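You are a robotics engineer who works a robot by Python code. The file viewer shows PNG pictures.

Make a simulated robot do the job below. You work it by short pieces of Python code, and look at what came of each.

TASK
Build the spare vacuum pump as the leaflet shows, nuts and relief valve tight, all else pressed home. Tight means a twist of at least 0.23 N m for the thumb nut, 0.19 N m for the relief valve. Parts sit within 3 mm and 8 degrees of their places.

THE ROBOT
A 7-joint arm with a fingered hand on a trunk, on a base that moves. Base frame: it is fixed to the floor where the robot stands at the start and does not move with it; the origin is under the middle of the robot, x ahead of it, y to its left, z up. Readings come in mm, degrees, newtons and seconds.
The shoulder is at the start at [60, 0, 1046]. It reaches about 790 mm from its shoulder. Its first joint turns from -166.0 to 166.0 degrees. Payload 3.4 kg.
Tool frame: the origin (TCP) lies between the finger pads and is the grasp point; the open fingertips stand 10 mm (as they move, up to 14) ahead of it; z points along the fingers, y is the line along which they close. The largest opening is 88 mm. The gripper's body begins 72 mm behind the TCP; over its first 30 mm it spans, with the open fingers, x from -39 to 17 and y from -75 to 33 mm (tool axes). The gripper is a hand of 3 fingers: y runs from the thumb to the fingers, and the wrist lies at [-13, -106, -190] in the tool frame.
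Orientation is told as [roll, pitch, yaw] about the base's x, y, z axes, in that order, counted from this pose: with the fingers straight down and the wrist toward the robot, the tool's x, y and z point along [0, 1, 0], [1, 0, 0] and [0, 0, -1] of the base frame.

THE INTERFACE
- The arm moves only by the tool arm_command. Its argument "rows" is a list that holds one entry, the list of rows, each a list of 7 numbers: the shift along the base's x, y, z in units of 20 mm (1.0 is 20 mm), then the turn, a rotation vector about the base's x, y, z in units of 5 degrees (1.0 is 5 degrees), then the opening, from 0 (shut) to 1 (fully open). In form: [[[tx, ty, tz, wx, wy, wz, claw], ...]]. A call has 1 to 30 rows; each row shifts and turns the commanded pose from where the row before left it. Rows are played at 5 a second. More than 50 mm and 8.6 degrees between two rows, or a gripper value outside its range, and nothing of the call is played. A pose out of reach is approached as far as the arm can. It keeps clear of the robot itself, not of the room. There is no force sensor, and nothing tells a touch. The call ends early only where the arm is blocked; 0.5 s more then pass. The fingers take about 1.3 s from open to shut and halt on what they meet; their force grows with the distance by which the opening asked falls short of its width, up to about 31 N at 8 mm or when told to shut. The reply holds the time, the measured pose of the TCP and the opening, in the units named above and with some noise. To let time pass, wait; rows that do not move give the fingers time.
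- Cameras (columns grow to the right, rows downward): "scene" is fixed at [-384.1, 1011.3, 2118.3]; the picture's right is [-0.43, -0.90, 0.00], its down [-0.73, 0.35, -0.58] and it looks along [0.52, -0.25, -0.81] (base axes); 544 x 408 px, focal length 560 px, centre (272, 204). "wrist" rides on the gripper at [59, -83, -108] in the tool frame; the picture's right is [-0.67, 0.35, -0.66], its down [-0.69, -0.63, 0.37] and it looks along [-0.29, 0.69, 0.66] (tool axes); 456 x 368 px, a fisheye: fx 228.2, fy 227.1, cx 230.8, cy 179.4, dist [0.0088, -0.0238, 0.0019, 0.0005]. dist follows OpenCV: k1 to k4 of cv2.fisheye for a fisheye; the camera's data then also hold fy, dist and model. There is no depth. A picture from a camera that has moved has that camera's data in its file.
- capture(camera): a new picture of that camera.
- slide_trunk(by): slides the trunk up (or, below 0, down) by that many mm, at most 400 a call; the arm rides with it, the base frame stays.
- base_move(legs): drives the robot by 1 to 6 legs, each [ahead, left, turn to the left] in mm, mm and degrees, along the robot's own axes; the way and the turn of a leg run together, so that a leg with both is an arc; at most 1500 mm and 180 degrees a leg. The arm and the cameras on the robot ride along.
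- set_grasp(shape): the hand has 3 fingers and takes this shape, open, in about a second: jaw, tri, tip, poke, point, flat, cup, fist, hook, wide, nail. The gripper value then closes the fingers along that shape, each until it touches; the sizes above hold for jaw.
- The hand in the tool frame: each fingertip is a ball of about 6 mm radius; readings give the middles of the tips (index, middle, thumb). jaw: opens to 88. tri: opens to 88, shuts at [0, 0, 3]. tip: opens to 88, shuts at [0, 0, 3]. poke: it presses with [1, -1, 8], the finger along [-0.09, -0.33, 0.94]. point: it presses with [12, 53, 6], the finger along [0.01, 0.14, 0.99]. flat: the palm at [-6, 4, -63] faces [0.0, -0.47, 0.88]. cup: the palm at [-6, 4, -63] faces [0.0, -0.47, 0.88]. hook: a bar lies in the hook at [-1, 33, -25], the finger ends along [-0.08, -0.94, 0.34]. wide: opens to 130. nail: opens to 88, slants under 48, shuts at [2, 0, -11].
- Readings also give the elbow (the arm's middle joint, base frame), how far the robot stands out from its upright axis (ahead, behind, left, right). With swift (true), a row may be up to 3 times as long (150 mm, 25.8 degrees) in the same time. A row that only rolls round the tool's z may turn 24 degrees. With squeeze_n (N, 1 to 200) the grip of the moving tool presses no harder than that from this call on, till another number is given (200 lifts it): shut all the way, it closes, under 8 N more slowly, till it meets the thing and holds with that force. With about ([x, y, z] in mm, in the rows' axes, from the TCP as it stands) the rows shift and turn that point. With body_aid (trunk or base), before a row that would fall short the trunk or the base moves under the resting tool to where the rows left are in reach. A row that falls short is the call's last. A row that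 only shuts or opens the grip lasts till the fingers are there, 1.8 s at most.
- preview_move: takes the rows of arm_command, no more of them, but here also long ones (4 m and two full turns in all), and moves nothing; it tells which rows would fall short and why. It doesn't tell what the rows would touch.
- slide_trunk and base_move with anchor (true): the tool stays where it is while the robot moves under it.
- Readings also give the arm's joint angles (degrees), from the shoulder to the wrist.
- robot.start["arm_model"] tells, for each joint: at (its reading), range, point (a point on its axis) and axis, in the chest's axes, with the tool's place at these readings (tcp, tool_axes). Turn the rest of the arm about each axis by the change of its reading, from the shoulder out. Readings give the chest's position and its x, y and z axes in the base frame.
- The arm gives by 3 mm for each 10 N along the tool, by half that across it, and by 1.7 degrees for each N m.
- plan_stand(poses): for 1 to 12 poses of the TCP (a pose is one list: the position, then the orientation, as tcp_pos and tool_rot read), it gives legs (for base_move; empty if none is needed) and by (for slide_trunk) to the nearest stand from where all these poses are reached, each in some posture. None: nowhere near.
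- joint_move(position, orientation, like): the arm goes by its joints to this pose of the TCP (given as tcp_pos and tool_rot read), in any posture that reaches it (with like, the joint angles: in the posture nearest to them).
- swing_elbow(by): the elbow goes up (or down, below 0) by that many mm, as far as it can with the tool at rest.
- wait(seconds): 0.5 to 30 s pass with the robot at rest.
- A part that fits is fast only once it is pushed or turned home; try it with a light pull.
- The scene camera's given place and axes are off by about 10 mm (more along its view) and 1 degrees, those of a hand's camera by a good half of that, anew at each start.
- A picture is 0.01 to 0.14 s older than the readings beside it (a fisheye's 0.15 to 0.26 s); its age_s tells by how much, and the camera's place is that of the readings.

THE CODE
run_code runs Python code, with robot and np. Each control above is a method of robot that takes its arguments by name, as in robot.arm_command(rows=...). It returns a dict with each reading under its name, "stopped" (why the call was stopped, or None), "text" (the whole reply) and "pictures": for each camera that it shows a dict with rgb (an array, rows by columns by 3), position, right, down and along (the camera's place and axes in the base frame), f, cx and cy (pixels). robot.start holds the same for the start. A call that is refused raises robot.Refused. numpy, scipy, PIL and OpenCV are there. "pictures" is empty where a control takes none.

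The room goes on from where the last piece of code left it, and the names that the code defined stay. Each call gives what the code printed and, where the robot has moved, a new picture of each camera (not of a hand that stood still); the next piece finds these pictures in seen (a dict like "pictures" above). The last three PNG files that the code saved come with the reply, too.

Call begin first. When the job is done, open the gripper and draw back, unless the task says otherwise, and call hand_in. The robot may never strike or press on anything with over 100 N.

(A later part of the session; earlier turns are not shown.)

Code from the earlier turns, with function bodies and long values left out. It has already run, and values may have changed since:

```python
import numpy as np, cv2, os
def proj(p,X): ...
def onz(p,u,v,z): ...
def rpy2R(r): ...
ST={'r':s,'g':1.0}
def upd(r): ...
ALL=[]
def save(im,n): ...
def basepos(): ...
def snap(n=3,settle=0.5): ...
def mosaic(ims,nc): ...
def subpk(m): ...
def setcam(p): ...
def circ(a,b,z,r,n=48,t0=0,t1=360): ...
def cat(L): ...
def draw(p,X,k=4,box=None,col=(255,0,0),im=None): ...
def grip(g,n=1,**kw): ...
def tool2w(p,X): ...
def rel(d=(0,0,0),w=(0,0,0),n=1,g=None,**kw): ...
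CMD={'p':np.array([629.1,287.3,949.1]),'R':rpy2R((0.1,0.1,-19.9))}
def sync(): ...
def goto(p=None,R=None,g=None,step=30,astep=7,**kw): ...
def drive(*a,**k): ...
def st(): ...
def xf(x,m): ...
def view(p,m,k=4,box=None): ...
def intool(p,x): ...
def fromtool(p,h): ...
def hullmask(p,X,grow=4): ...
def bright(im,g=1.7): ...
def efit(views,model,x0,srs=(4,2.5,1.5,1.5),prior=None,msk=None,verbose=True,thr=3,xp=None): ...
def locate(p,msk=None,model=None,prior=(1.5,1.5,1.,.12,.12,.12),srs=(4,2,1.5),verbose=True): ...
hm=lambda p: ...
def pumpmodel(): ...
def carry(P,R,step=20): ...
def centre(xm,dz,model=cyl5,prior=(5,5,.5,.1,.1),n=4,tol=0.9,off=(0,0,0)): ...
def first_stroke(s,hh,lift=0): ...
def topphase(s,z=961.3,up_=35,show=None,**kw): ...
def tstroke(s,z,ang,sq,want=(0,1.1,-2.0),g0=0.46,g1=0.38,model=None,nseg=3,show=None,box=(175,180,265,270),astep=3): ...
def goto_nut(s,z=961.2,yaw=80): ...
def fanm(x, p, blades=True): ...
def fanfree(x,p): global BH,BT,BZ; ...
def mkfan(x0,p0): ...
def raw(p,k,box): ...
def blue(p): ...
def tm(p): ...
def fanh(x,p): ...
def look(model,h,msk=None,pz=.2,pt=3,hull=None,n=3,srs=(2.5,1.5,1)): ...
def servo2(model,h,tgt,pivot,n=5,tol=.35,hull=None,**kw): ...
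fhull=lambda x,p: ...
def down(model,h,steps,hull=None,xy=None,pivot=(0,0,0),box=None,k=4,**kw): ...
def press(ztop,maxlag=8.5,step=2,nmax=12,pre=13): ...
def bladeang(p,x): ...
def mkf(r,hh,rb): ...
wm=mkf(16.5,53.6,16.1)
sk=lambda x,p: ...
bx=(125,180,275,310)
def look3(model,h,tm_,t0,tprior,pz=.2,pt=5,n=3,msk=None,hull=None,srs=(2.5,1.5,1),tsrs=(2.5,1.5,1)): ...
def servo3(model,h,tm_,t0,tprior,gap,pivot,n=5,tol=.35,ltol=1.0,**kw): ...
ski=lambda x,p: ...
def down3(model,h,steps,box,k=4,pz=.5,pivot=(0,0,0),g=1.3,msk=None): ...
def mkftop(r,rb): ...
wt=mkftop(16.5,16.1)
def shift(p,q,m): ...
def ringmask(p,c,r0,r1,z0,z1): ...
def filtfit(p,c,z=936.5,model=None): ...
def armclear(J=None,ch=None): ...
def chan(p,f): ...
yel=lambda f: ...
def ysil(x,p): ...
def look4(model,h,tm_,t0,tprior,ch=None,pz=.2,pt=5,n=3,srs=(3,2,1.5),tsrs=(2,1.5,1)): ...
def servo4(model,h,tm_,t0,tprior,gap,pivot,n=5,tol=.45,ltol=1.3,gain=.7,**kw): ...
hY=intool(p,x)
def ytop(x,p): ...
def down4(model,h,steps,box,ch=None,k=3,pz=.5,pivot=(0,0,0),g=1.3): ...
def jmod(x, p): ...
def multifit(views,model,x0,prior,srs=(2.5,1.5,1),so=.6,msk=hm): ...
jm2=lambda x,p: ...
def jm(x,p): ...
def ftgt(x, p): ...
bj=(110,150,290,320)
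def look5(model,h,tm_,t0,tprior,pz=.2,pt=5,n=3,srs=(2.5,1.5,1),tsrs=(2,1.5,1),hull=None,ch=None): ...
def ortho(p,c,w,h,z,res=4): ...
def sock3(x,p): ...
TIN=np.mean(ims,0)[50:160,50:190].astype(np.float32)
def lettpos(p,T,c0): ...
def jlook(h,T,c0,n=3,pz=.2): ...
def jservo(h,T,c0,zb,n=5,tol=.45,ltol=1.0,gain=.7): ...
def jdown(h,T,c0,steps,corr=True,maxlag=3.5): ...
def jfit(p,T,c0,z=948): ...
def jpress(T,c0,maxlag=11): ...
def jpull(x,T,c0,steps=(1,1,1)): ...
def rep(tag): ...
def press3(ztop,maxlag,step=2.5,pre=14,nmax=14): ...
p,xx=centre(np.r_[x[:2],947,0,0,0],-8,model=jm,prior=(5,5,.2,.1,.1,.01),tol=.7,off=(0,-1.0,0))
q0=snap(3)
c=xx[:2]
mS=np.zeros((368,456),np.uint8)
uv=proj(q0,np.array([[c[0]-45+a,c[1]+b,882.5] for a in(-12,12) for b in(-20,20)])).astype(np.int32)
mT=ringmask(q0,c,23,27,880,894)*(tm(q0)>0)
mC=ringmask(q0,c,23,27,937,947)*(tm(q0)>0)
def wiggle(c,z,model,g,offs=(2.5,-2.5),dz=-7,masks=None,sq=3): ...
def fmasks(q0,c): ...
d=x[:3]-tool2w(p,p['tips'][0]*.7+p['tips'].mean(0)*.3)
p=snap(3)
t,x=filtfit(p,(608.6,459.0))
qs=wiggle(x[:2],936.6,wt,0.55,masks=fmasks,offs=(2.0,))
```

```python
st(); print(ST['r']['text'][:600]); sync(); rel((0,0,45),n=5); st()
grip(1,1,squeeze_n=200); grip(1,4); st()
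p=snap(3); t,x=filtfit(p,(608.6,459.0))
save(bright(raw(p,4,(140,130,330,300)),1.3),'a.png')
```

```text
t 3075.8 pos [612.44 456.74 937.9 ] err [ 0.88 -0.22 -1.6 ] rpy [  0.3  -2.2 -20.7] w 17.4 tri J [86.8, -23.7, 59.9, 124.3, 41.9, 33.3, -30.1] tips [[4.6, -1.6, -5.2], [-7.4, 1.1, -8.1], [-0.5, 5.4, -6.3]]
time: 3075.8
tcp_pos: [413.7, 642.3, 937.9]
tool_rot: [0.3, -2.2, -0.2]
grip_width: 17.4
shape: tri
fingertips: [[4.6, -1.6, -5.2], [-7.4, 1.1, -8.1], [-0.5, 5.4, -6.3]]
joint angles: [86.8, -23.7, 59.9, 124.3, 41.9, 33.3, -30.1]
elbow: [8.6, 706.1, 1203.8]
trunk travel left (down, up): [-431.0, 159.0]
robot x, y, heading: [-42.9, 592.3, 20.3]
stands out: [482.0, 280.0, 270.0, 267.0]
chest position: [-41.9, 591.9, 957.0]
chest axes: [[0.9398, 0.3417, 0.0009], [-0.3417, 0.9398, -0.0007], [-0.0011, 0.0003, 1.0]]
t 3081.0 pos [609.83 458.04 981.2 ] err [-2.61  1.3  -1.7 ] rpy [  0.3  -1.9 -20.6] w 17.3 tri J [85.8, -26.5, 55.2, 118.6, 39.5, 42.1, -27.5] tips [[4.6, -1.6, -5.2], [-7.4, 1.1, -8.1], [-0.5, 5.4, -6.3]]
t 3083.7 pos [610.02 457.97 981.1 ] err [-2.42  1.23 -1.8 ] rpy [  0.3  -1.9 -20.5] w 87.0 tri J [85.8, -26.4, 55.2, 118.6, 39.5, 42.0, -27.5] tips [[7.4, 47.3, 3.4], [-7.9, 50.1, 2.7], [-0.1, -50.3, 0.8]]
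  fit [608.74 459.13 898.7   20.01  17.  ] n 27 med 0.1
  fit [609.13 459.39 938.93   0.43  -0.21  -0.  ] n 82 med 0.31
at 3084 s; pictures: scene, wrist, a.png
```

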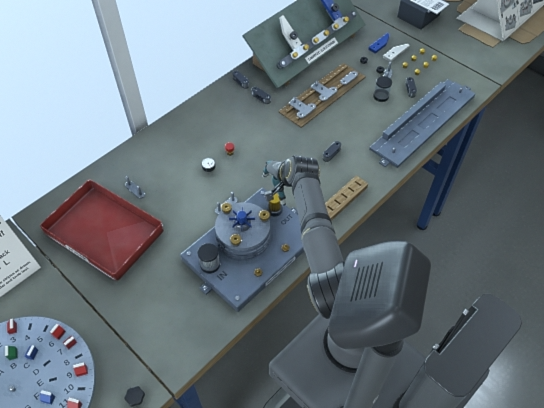

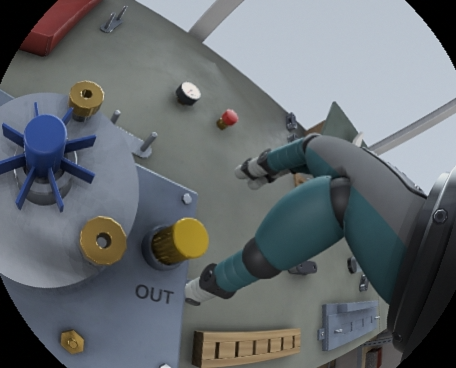

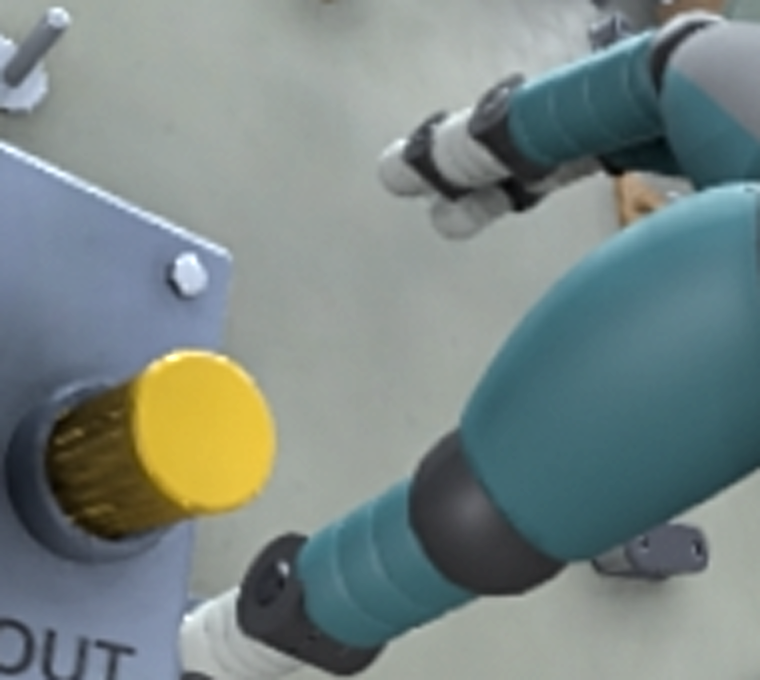

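```python
_centre0=centre
def centre(xm,dz,need=None,**kw):
    T=np.array(ST['r']['fingertips']); gap=T[0,1]-T[2,1]
    assert gap>0.8*88*ST['g']+8 and gap>30, ('fingers not open',T.tolist())
    return _centre0(xm,dz,**kw)
goto(None,(0,0,-20)); grip(0.55,3); st()
qs=wiggle(x[:2],936.6,wt,0.55,masks=fmasks,offs=(2.0,))
save(mosaic([bright(raw(q,4,bx),1.4) for q in qs],2),'a.png')
```

```text
t 3086.5 pos [611.34 456.94 979.4 ] err [-1.1  0.2 -3.5] rpy [  0.1   0.2 -20.1] w 46.5 tri J [88.2, -24.9, 57.7, 116.2, 37.0, 44.2, -25.8] tips [[7.1, 30.2, 3.5], [-7.6, 30.2, 3.6], [-0.8, -30.0, 2.9]]
  part [610.03 458.09 936.66] d [  1.14   0.5  -47.41] tips [[7.0, 30.0, 2.6], [-0.1, -31.1, 2.2]]
  part [609.86 457.93 936.57] d [ 0.59 -2.41 -1.25] tips [[7.0, 30.0, 2.6], [-0.1, -31.1, 2.2]]
  part [609.89 457.83 936.61] d [-0.22 -0.02 -1.41] tips [[7.0, 30.0, 2.6], [-0.1, -31.1, 2.2]]
off 2.0 shut: static [ 0.21 -0.17] part [ 0.55 -2.16] [[7.9, 17.7, 2.8], [-0.6, -21.5, 3.2]] | open: static [-0.18 -0.13] part [-0.17 -0.33]
at 3096 s; pictures: scene, wrist, a.png
```

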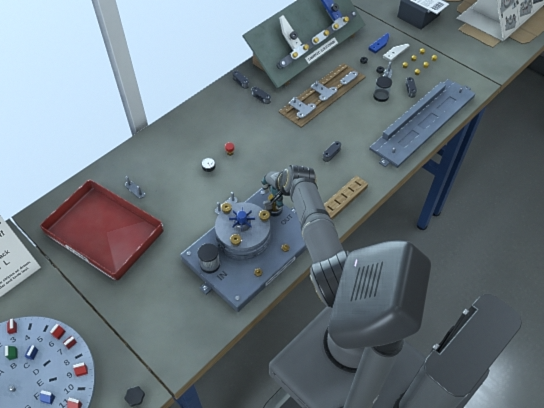

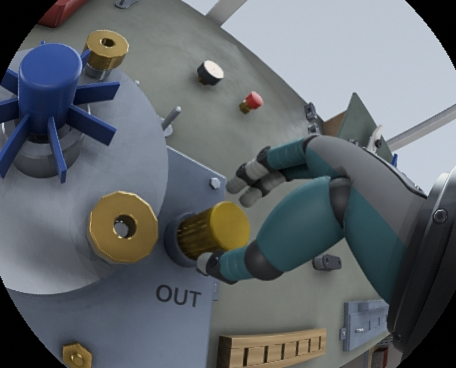

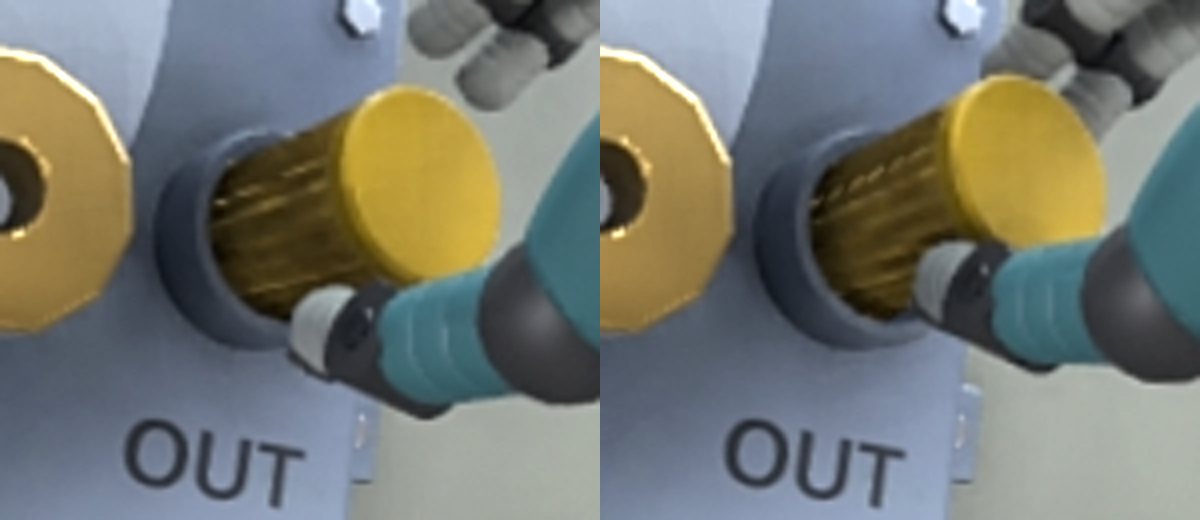

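```python
rel((0,0,40),n=4); upd(robot.set_grasp(shape='poke')); ST['g']=1.0
p=snap(3); t,x=filtfit(p,(608.6,458.6))
d=x[:3]-tool2w(p,np.array([1.8,0,8.])); rel((d[0]-.5,d[1],0))
q=press(936.7,maxlag=3,step=2,nmax=6)
p=snap(3); t,x=filtfit(p,(608.6,458.6))
goto((*CMD['p'][:2],1040)); carry((600,570,1045),rpy2R((0,0,0))); carry((608,694,1040),rpy2R((0,0,20))); carry((608,694,985),rpy2R((0,0,20)))
p,x,q=jpress(TIN,(608,694),maxlag=9)
def jmasks(q0,c):
    mS=np.zeros((368,456),np.uint8); uv=proj(q0,np.array([[c[0]-45+a,c[1]+b,882.5] for a in(-12,12) for b in(-20,20)])).astype(np.int32); cv2.fillConvexPoly(mS,cv2.convexHull(uv),1)
    mC=ringmask(q0,c,23,27,937,947)*(tm(q0)>0); mC[:,222:]=0; mC[240:]=0; return mS,mC
upd(robot.set_grasp(shape='tri')); grip(0.72,2)
qs=wiggle(x[:2],947,jm,0.72,masks=jmasks,offs=(2.0,),dz=-8)
save(mosaic([bright(raw(q,4,bj),1.4) for q in qs],2),'a.png')
```

```text
fit [607.86 458.82 898.7   20.01  17.  ] n 26 med 0.08
  fit [608.27 459.08 938.78   0.42  -0.1    0.  ] n 82 med 0.37
  cmd 947.7 tcp [607.7 457.2 945. ] tip [ 1.8 -1.2  2.1] tipw [607.2 459.3 942.9] None
  cmd 945.7 tcp [607.6 457.2 945.5] tip [ 2.  -0.1  1.9] tipw [608.2 459.1 943.6] None
  cmd 943.7 tcp [607.9 457.1 945.3] tip [ 2.5 -0.2  2.2] tipw [608.5 459.5 943.1] None
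  cmd 941.7 tcp [607.9 457.1 945.1] tip [ 2.5 -0.2  2.2] tipw [608.5 459.5 942.9] None
  fit [608.64 458.94 898.7   20.    17.  ] n 28 med 0.16
  fit [609.05 459.18 937.99   0.24  -0.05  -0.  ] n 82 med 0.34
J [ 72. -34.  48. 111.  44.  61. -33.] clear 156 fan
J [ 66. -32.  58. 106.  48.  61. -37.] clear 153 fan
J [ 64. -32.  61. 115.  51.  52. -41.] clear 108 fan
  sock [607.15 693.75] jar [607.96 693.59 947.06  -0.15  -0.03]
[  2.82  -1.09 -28.72]
  cmd 958.0 tcp [608.6 694.1 956.7] tip [ 1.9 -0.5  2. ] tipw [607.5 695.7 954.7] None
  cmd 955.0 tcp [609.4 692.7 956.8] tip [ 2.  -1.3  2. ] tipw [607.5 694.1 954.8] None
  cmd 952.0 tcp [609.8 692.7 956.6] tip [ 1.8 -1.3  1.9] tipw [608.  694.  954.7] None
  cmd 949.0 tcp [609.1 692.6 956.7] tip [ 1.8 -1.3  1.9] tipw [607.3 693.9 954.8] None
  cmd 946.0 tcp [609.6 692.6 956.7] tip [ 1.8 -1.3  1.9] tipw [607.7 693.8 954.8] None
  sock [607.17 694.94] jar [608.19 694.48 946.78  -0.16   0.03]
  part [608.36 694.38 946.65] d [  2.03   1.67 -38.4 ] tips [[7.7, 36.8, 4.8], [0.0, -38.8, 3.0]]
  part [609.73 694.07 946.99] d [ 0.65 -0.09  0.27] tips [[7.7, 36.8, 4.8], [0.0, -38.8, 3.0]]
off 2.0 shut: static [-0.24  0.55] part [-0.06  0.34] [[7.8, 23.8, 2.9], [0.3, -34.6, 3.2]] | open: static [-0.06  0.07] part [ 0.01 -0.04]
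at 3137 s; pictures: scene, wrist, a.png
```

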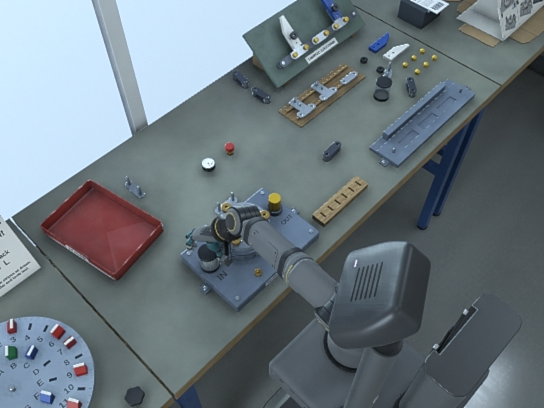

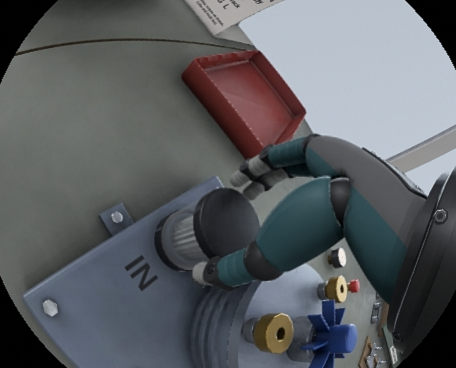

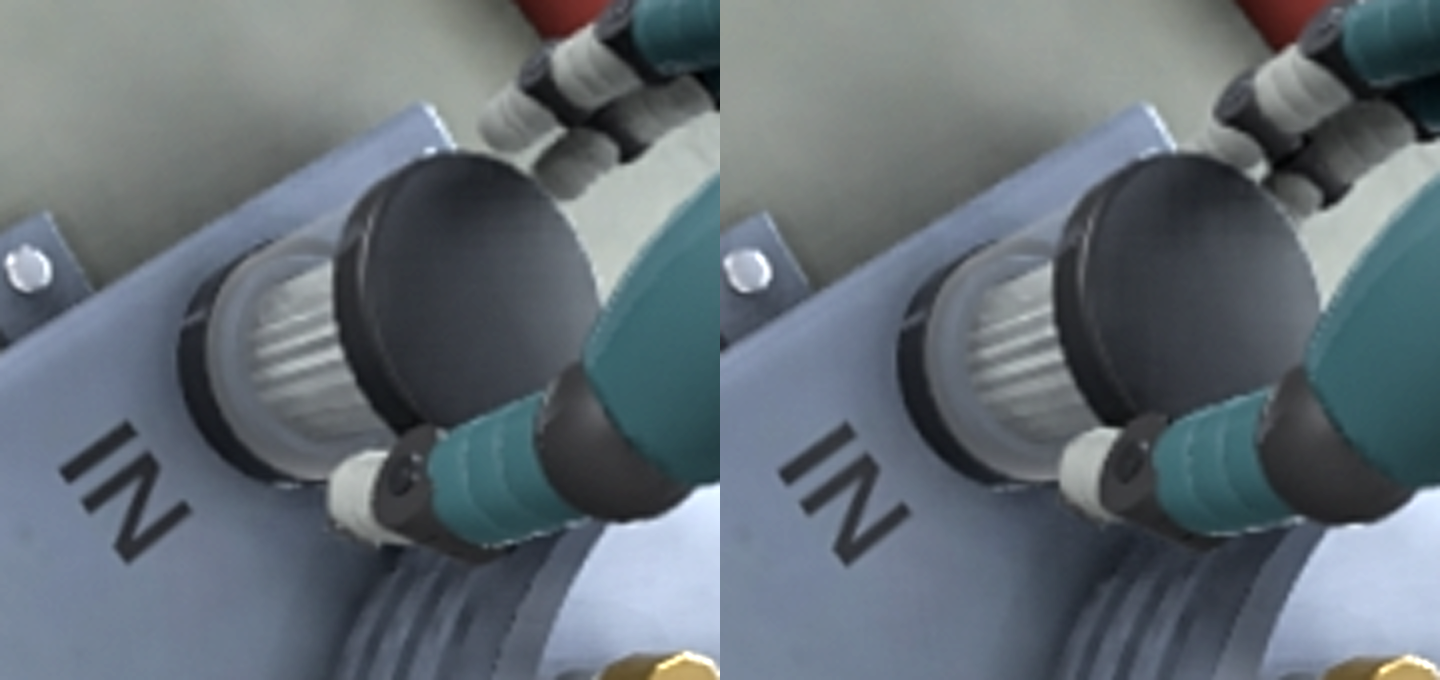

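```python
qs=wiggle(x[:2],947,jm,0.72,masks=jmasks,offs=(-3.0,),dz=-8)
save(mosaic([bright(raw(q,4,bj),1.4) for q in qs],2),'a.png')
```

```text
part [609.09 693.5  947.11] d [-4.73 -1.94  0.03] tips [[7.6, 37.3, 3.3], [0.3, -38.1, 2.5]]
  part [609.06 693.63 947.29] d [ 0.48 -0.11 -1.15] tips [[7.6, 37.3, 3.3], [0.3, -38.1, 2.5]]
  part [608.8  694.19 947.56] d [ 0.39 -0.19  0.15] tips [[7.6, 37.3, 3.3], [0.3, -38.1, 2.5]]
off -3.0 shut: static [0.09 0.15] part [0.22 0.1 ] [[7.8, 30.3, 3.4], [0.8, -28.8, 3.1]] | open: static [0.01 0.01] part [ 0.04 -0.01]
at 3146 s; pictures: scene, wrist, a.png
```

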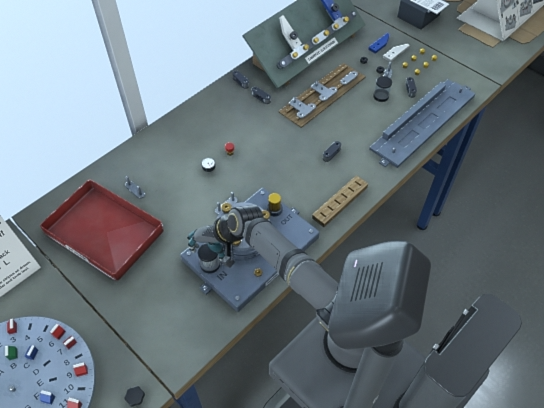

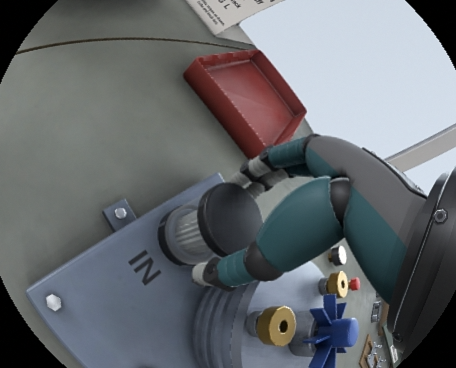

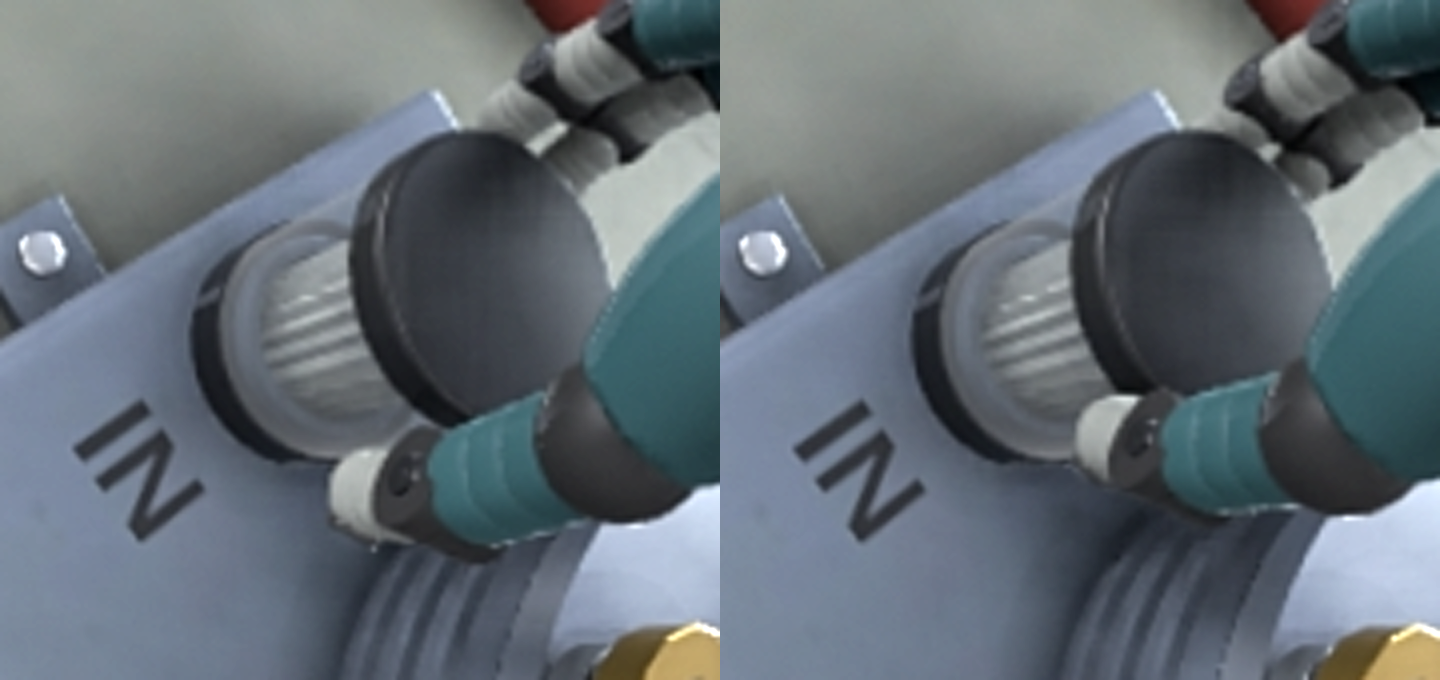

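```python
rel((0,0,40),n=4); goto((*CMD['p'][:2],1040)); grip(0.45,1); carry((608.3,575.8,1040),rpy2R((0,0,34.6))); carry((608.3,575.8,1015),rpy2R((0,0,34.6)))
def fanmasks(q0,c):
    mS=ringmask(q0,c,19,22,940,959)*(blue(q0)['fl'][...,0]<90); mS[:,195:]=0; mS=cv2.erode(mS.astype(np.uint8),np.ones((3,3)))
    mT=ringmask(q0,c,10,13,975,984)*(tm(q0)>0); mT[:,228:]=0; mT[228:]=0; return mS,mT
qs=wiggle((608.3,575.8),984,fanh,0.45,masks=fanmasks,offs=(2.0,-2.5),dz=-5.3)
save(mosaic([bright(raw(q,4,bx),1.4) for q in qs],2),'a.png')
```

```text
J [ 66. -14.  47. 103.  43.  68. -64.] clear 148 fan
J [ 65. -14.  46. 108.  44.  64. -67.] clear 125 fan
  part [608.51 575.37 984.01] d [  3.96   1.85 -31.08] tips [[7.1, 26.1, 3.0], [-0.1, -26.7, 3.2]]
  part [608.75 575.98 983.86] d [-0.28  0.04 -0.26] tips [[7.1, 26.1, 3.0], [-0.1, -26.7, 3.2]]
off 2.0 shut: static [0.24 0.  ] part [0.14 0.03] [[7.0, 11.0, 3.5], [-0.4, -19.6, 3.0]] | open: static [0.01 0.  ] part [0.11 0.  ]
  part [609.25 576.32 983.91] d [-3.07 -2.44 -0.36] tips [[7.0, 25.2, 3.1], [0.4, -26.1, 2.6]]
  part [609.54 576.14 983.93] d [-1.66 -1.37  1.09] tips [[7.2, 25.7, 3.1], [0.4, -26.1, 2.6]]
  part [609.35 575.33 983.89] d [-0.44 -0.41  0.08] tips [[7.3, 25.5, 4.4], [0.4, -26.1, 2.6]]
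off -2.5 shut: static [0.18 0.3 ] part [0.02 0.54] [[7.4, 13.6, 3.3], [0.0, -17.5, 2.0]] | open: static [0.02 0.01] part [-0.04 -0.  ]
at 3170 s; pictures: scene, wrist, a.png
```

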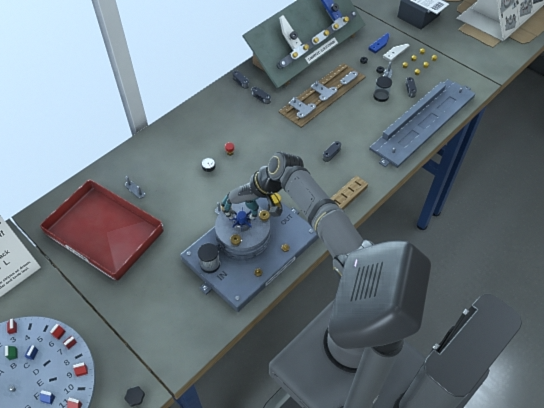

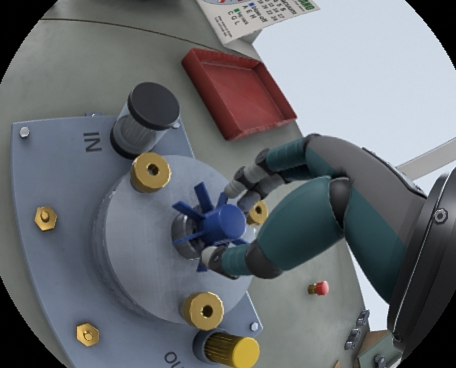

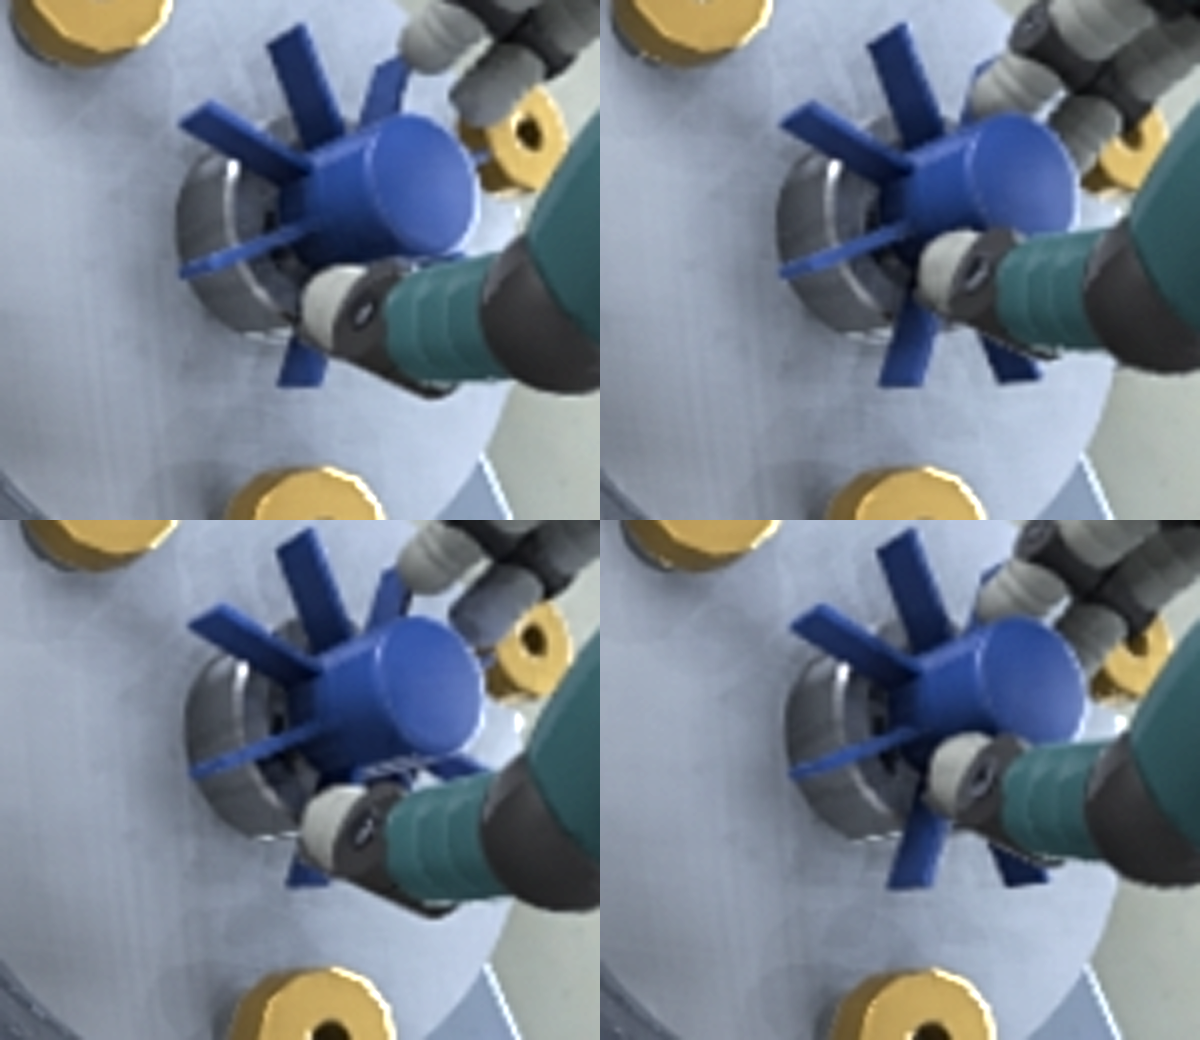

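```python
rel((0,0,30),n=3); goto((*CMD['p'][:2],1055)); carry((620,560,1055),rpy2R((0,0,0))); grip(0.72,1)
drive(165,-70,0); st(); print(basepos(),ST['r']['stopped'])
```

```text
J [ 74. -26.  52. 105.  38.  59. -30.] clear 164 fan
base [162.45 -70.35  -0.7 ] [512.0, 280.0, 274.0, 265.0]
t 3178.8 pos [ 612.23  -79.22 1052.5 ] err [0. 0. 0.] rpy [ 0.1  0.2 -0.1] w 64.8 tri J [76.4, -27.2, 53.0, 104.6, 39.4, 60.0, -30.8] tips [[6.9, 37.2, 4.2], [-6.2, 37.9, 4.0], [0.1, -39.1, 3.2]]
[162.43 -70.12  -0.7 ] None
at 3179 s; pictures: scene, wrist
```

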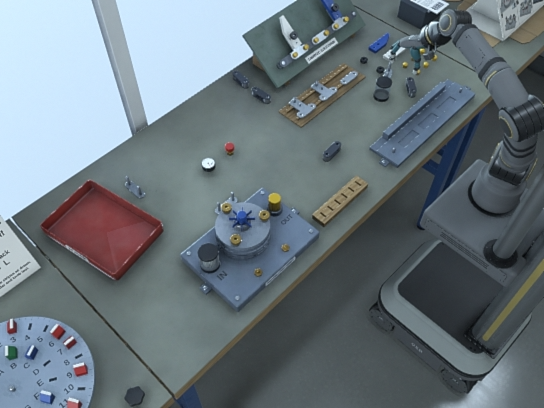

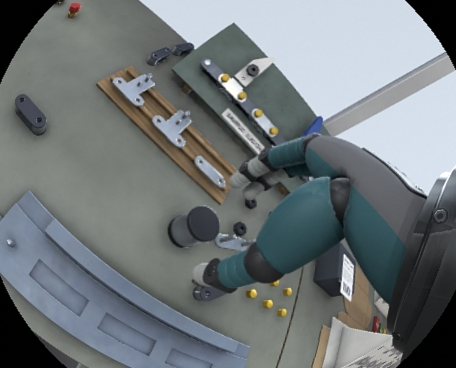

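```python
p=snap(3); c=onz(p,203,223,916.9); print(c)
x=efit([p],jm,np.r_[c,0,0,0],prior=[8,8,.2,.1,.1,.01],msk=hm,srs=(3,2,1))
carry((x[0],x[1],960),rpy2R((0,0,0)))
p=snap(3); x=efit([p],jm,x,prior=[5,5,.2,.1,.1,.01],msk=hm,srs=(3,2,1))
save(bright(view(p,jm(x,p),4,(120,150,310,320)),1.4),'a.png')
```

```text
[ 687.31 -119.74  916.9 ]
  fit [ 690.23 -122.48  916.73   -0.05   -0.12    0.  ] n 99 med 0.21
J [126. -15. 108. 102.  35.  40. -33.] clear 181 table
  fit [ 690.82 -122.61  916.47   -0.06   -0.1     0.  ] n 94 med 0.21
at 3182 s; pictures: scene, wrist, a.png
```

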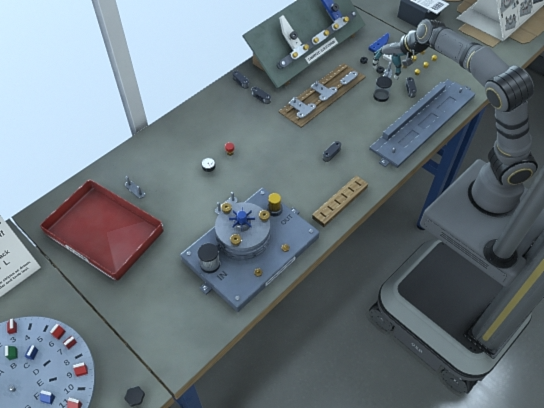

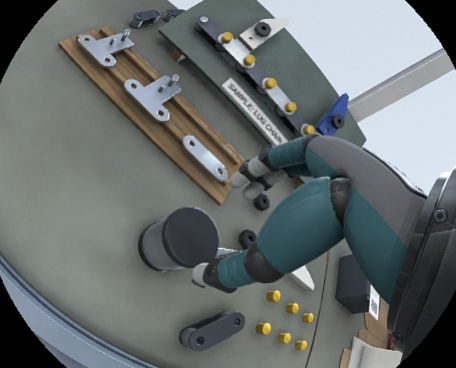

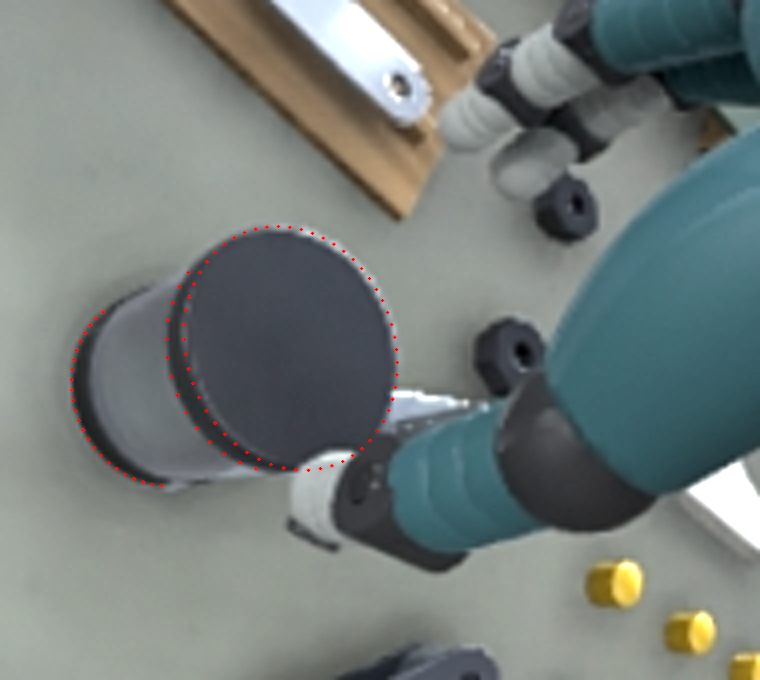

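```python
p,x=centre(np.r_[x[:2],916.7,0,0,0],-8,model=jm,prior=(5,5,.2,.1,.1,.01),off=(0,-.8,0))
grip(0.62,2); grip(0,1,squeeze_n=12); grip(0,3); st()
p=snap(3); x=efit([p],jm,x,prior=[5,5,.2,2,2,.01],msk=tm); hJ=intool(p,x); print(hJ[0]); im=[bright(view(p,jm(x,p),4,bj),1.4)]
rel((0,0,12),n=3); p=snap(3); x=efit([p],jm,fromtool(p,hJ),prior=[5,5,.2,5,5,.01],msk=tm); print(intool(p,x)[0]); st()
save(np.hstack(im+[bright(view(p,jm(x,p),4,bj),1.4)]),'a.png')
```

```text
part [ 690.9  -122.72  916.41] d [  0.72  -1.42 -48.88] tips [[6.9, 37.2, 4.2], [0.1, -39.1, 3.2]]
  part [ 690.78 -123.45  916.24] d [0.04 1.04 0.85] tips [[6.9, 37.2, 4.2], [0.1, -39.1, 3.2]]
  part [ 691.55 -123.44  916.06] d [ 0.04  0.69 -0.93] tips [[6.9, 37.2, 4.2], [0.1, -39.1, 3.2]]
  part [ 691.5  -123.32  915.88] d [ 0.52  0.08 -1.05] tips [[6.9, 37.2, 4.2], [0.1, -39.1, 3.2]]
t 3189.4 pos [ 690.93 -123.7   911.1 ] err [-0.08 -1.1   0.04] rpy [ 0.1  0.3 -0.1] w 43.3 tri J [132.1, -19.5, 114.2, 106.9, 46.0, 35.2, -43.0] tips [[7.0, 27.9, 3.1], [-6.5, 27.7, 2.7], [-0.2, -28.6, 2.3]]
  fit [ 691.48 -123.31  915.54    0.13    0.24   -0.  ] n 76 med 0.19
[ 0.77  0.5  -4.09]
  fit [ 693.57 -122.78  927.61    0.8     0.49   -0.03] n 74 med 0.17
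[ 0.69  0.77 -3.81]
t 3191.5 pos [ 692.63 -124.02  923.3 ] err [ 1.62 -1.42  0.24] rpy [ 0.1  0.3 -0.1] w 43.3 tri J [130.9, -19.2, 112.5, 105.3, 44.3, 37.0, -41.2] tips [[7.0, 27.9, 3.1], [-6.5, 27.7, 2.7], [-0.2, -28.6, 2.3]]
at 3191 s; pictures: scene, wrist, a.png
```

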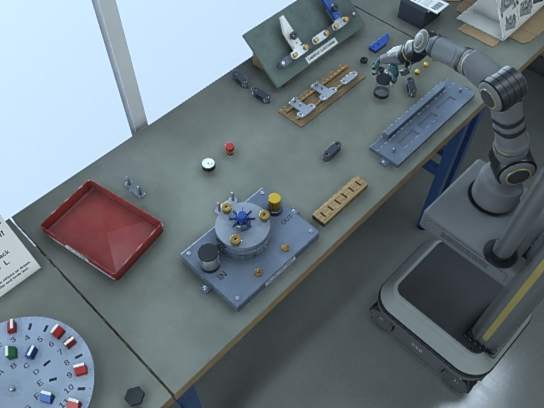

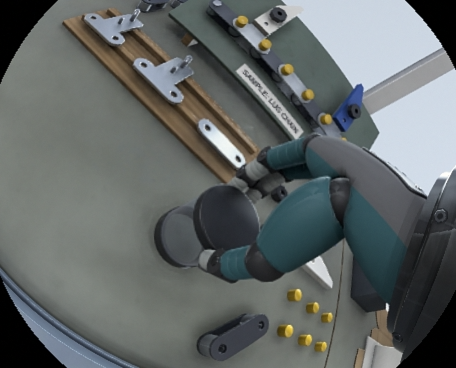

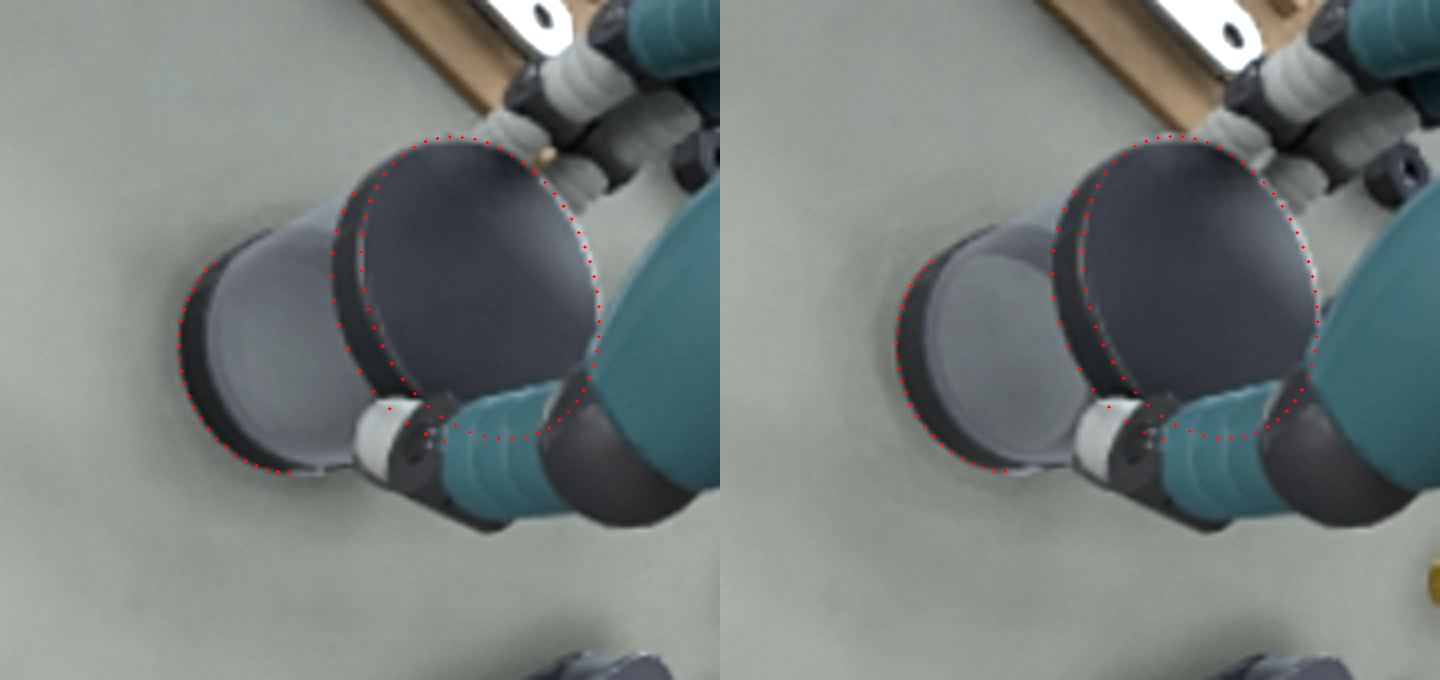

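```python
hJ=intool(p,x); goto((*CMD['p'][:2],1060),step=15); carry((610,-120,1060),rpy2R((0,0,-10)))
drive(165,500,0); st(); print(basepos(),ST['r']['stopped'])
p=snap(3); x=efit([p],jm,fromtool(p,hJ),prior=[5,5,.2,5,5,.01],msk=tm); print(intool(p,x)[0])
q=dict(p); locate(q,hullmask(p,jm(x,p)[0]),prior=(4,4,1,.12,.12,.3),srs=(6,4,2,1.5))
save(draw(q,pumpmodel()[0],3,(0,60,330,368)),'a.png')
```

```text
J [ 77. -26.  50. 104.  34.  58. -23.] clear 181 table
base [164.37 496.16  -0.7 ] [504.0, 280.0, 276.0, 269.0]
t 3199.3 pos [ 612.29  444.63 1060.2 ] err [0. 0. 0.] rpy [ 0.2 -0.3 -9.7] w 43.9 tri J [77.2, -25.2, 50.7, 103.7, 33.1, 58.1, -22.8] tips [[8.1, 27.9, 3.4], [-7.4, 26.4, 2.9], [0.4, -29.5, 2.1]]
[164.39 495.94  -0.7 ] None
  fit [ 613.24  445.52 1063.97    0.81   -0.55   -9.59] n 74 med 0.17
[ 0.37  0.5  -3.47]
  loc [-0.96  0.01  0.74  0.08 -0.06 -0.04] n 125 med 0.16
at 3200 s; pictures: scene, wrist, a.png
```

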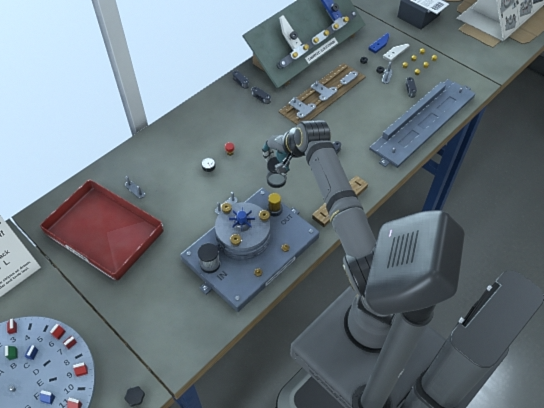

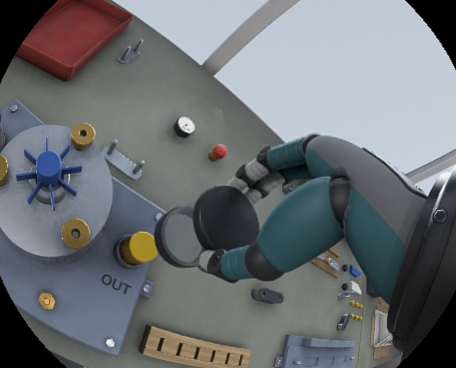

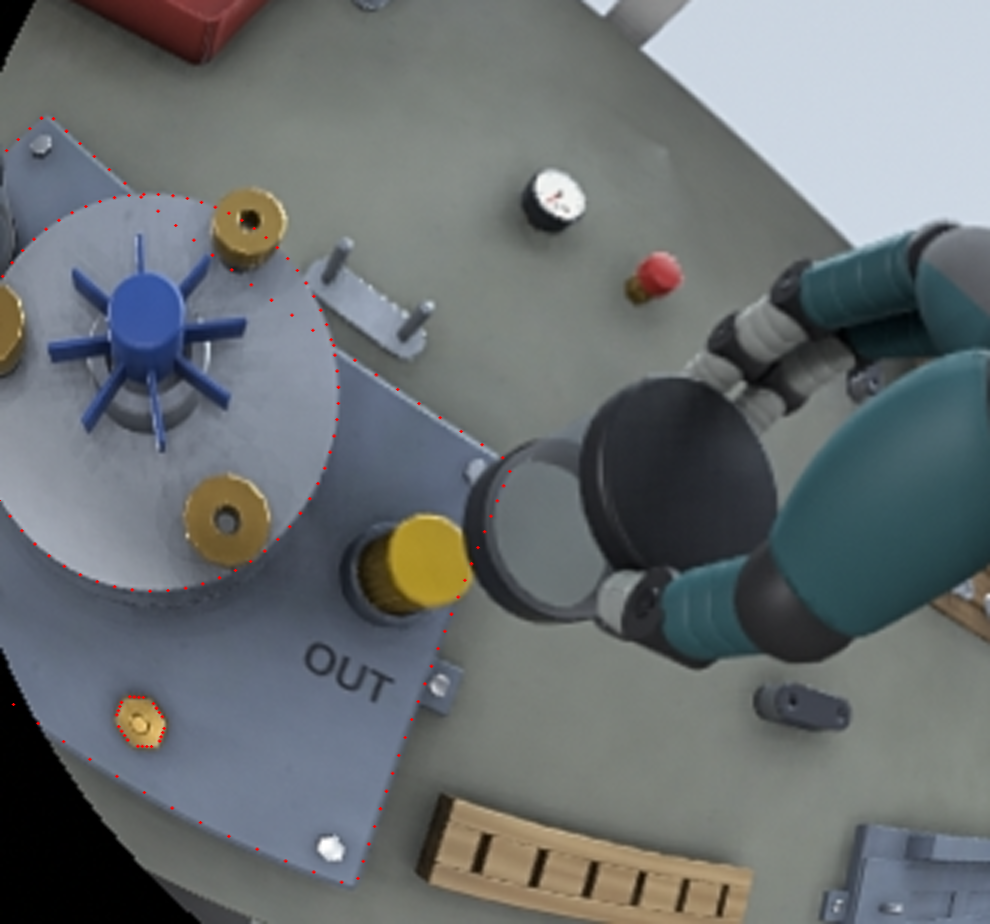

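```python
refs=[q for q in ALL[-330:] if np.hypot(*(q['tp'][:2]-[608,459]))<5 and 962<q['tp'][2]<990 and 24<q['w']<28 and q['tips'][0,1]>15]
print([(q['id'],q['tp'].round()) for q in refs])
ims=[]
for q in refs[:6]:
    q=dict(q); setcam(q); xw_=fromtool(q,hY)
    t=efit([q],ski,np.r_[608.5,459.2,898.7,17],prior=[2,2,.05,.05],msk=hullmask(q,wm(xw_,q)[0],3),srs=(2,1.5,1))
    ims.append(ortho(q,t[:2]+[-45,0],50,60,882.5))
TOUT=np.mean(ims,0)[50:160,28:212].astype(np.float32)
print([np.round(subpk(cv2.matchTemplate(i,TOUT,cv2.TM_CCOEFF_NORMED)),2) for i in ims])
def lettpos(p,T,c0):
    g=ortho(p,np.array(c0)+[-45,0],50,60,882.5); k=subpk(cv2.matchTemplate(g,T,cv2.TM_CCOEFF_NORMED))
    return np.array(c0)+np.array([k[1]-50,k[0]-(240-T.shape[1])/2])/4, k[2]
hJ=intool(p,x); carry((608.5,459,1030),rpy2R((0,0,-15)))
CO=(608.5,459)
p,x,s=jservo(hJ,TOUT,CO,950,n=4)
save(np.hstack([bright(view(p,cat([jm(x,p),sock3(np.r_[s,898.7],p)]),5,bj),1.3),bright(raw(p,5,bj),1.3)]),'a.png')
```

```text
[(903, array([609., 462., 985.])), (904, array([609., 462., 985.])), (905, array([608., 458., 965.])), (906, array([607., 461., 966.])), (907, array([608., 461., 966.])), (908, array([608., 461., 966.]))]
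  fit [608.52 459.08 898.7   17.05] n 45 med 0.06
  fit [608.46 459.09 898.7   17.05] n 45 med 0.06
  fit [608.12 458.44 898.7   16.99] n 37 med 0.06
  fit [608.57 459.8  898.7   17.01] n 36 med 0.06
  fit [608.61 459.93 898.7   17.01] n 37 med 0.06
  fit [608.61 459.91 898.7   17.01] n 37 med 0.08
[array([28.09, 49.24,  1.  ]), array([28.09, 49.54,  0.99]), array([27.68, 50.36,  1.  ]), array([28.02, 50.24,  1.  ]), array([28.  , 50.32,  1.  ]), array([28.06, 50.34,  1.  ])]
J [ 76. -31.  52. 111.  35.  54. -18.] clear 161 fan
  part [ 609.4   459.39 1033.57    0.8    -0.64] sock [608.7  458.86] 0.991 d [ -1.42  -1.45 -17.98] h [-0.13  0.34 -3.36]
  part [ 608.66  457.98 1015.96    0.51   -0.4 ] sock [608.13 457.78] 0.993 d [-0.98 -0.79 -0.36] h [ 0.2   0.35 -3.42]
  part [ 607.88  458.53 1015.31   -0.67   -0.22] sock [609.26 459.21] 0.994 d [1.13 1.44 0.28] h [ 0.12 -0.03 -3.48]
  part [ 608.12  459.18 1015.19   -0.75   -0.13] sock [608.32 459.07] 0.993 d [0.05 0.74 0.4 ] h [ 0.13 -0.01 -3.47]
at 3206 s; pictures: scene, wrist, a.png
```

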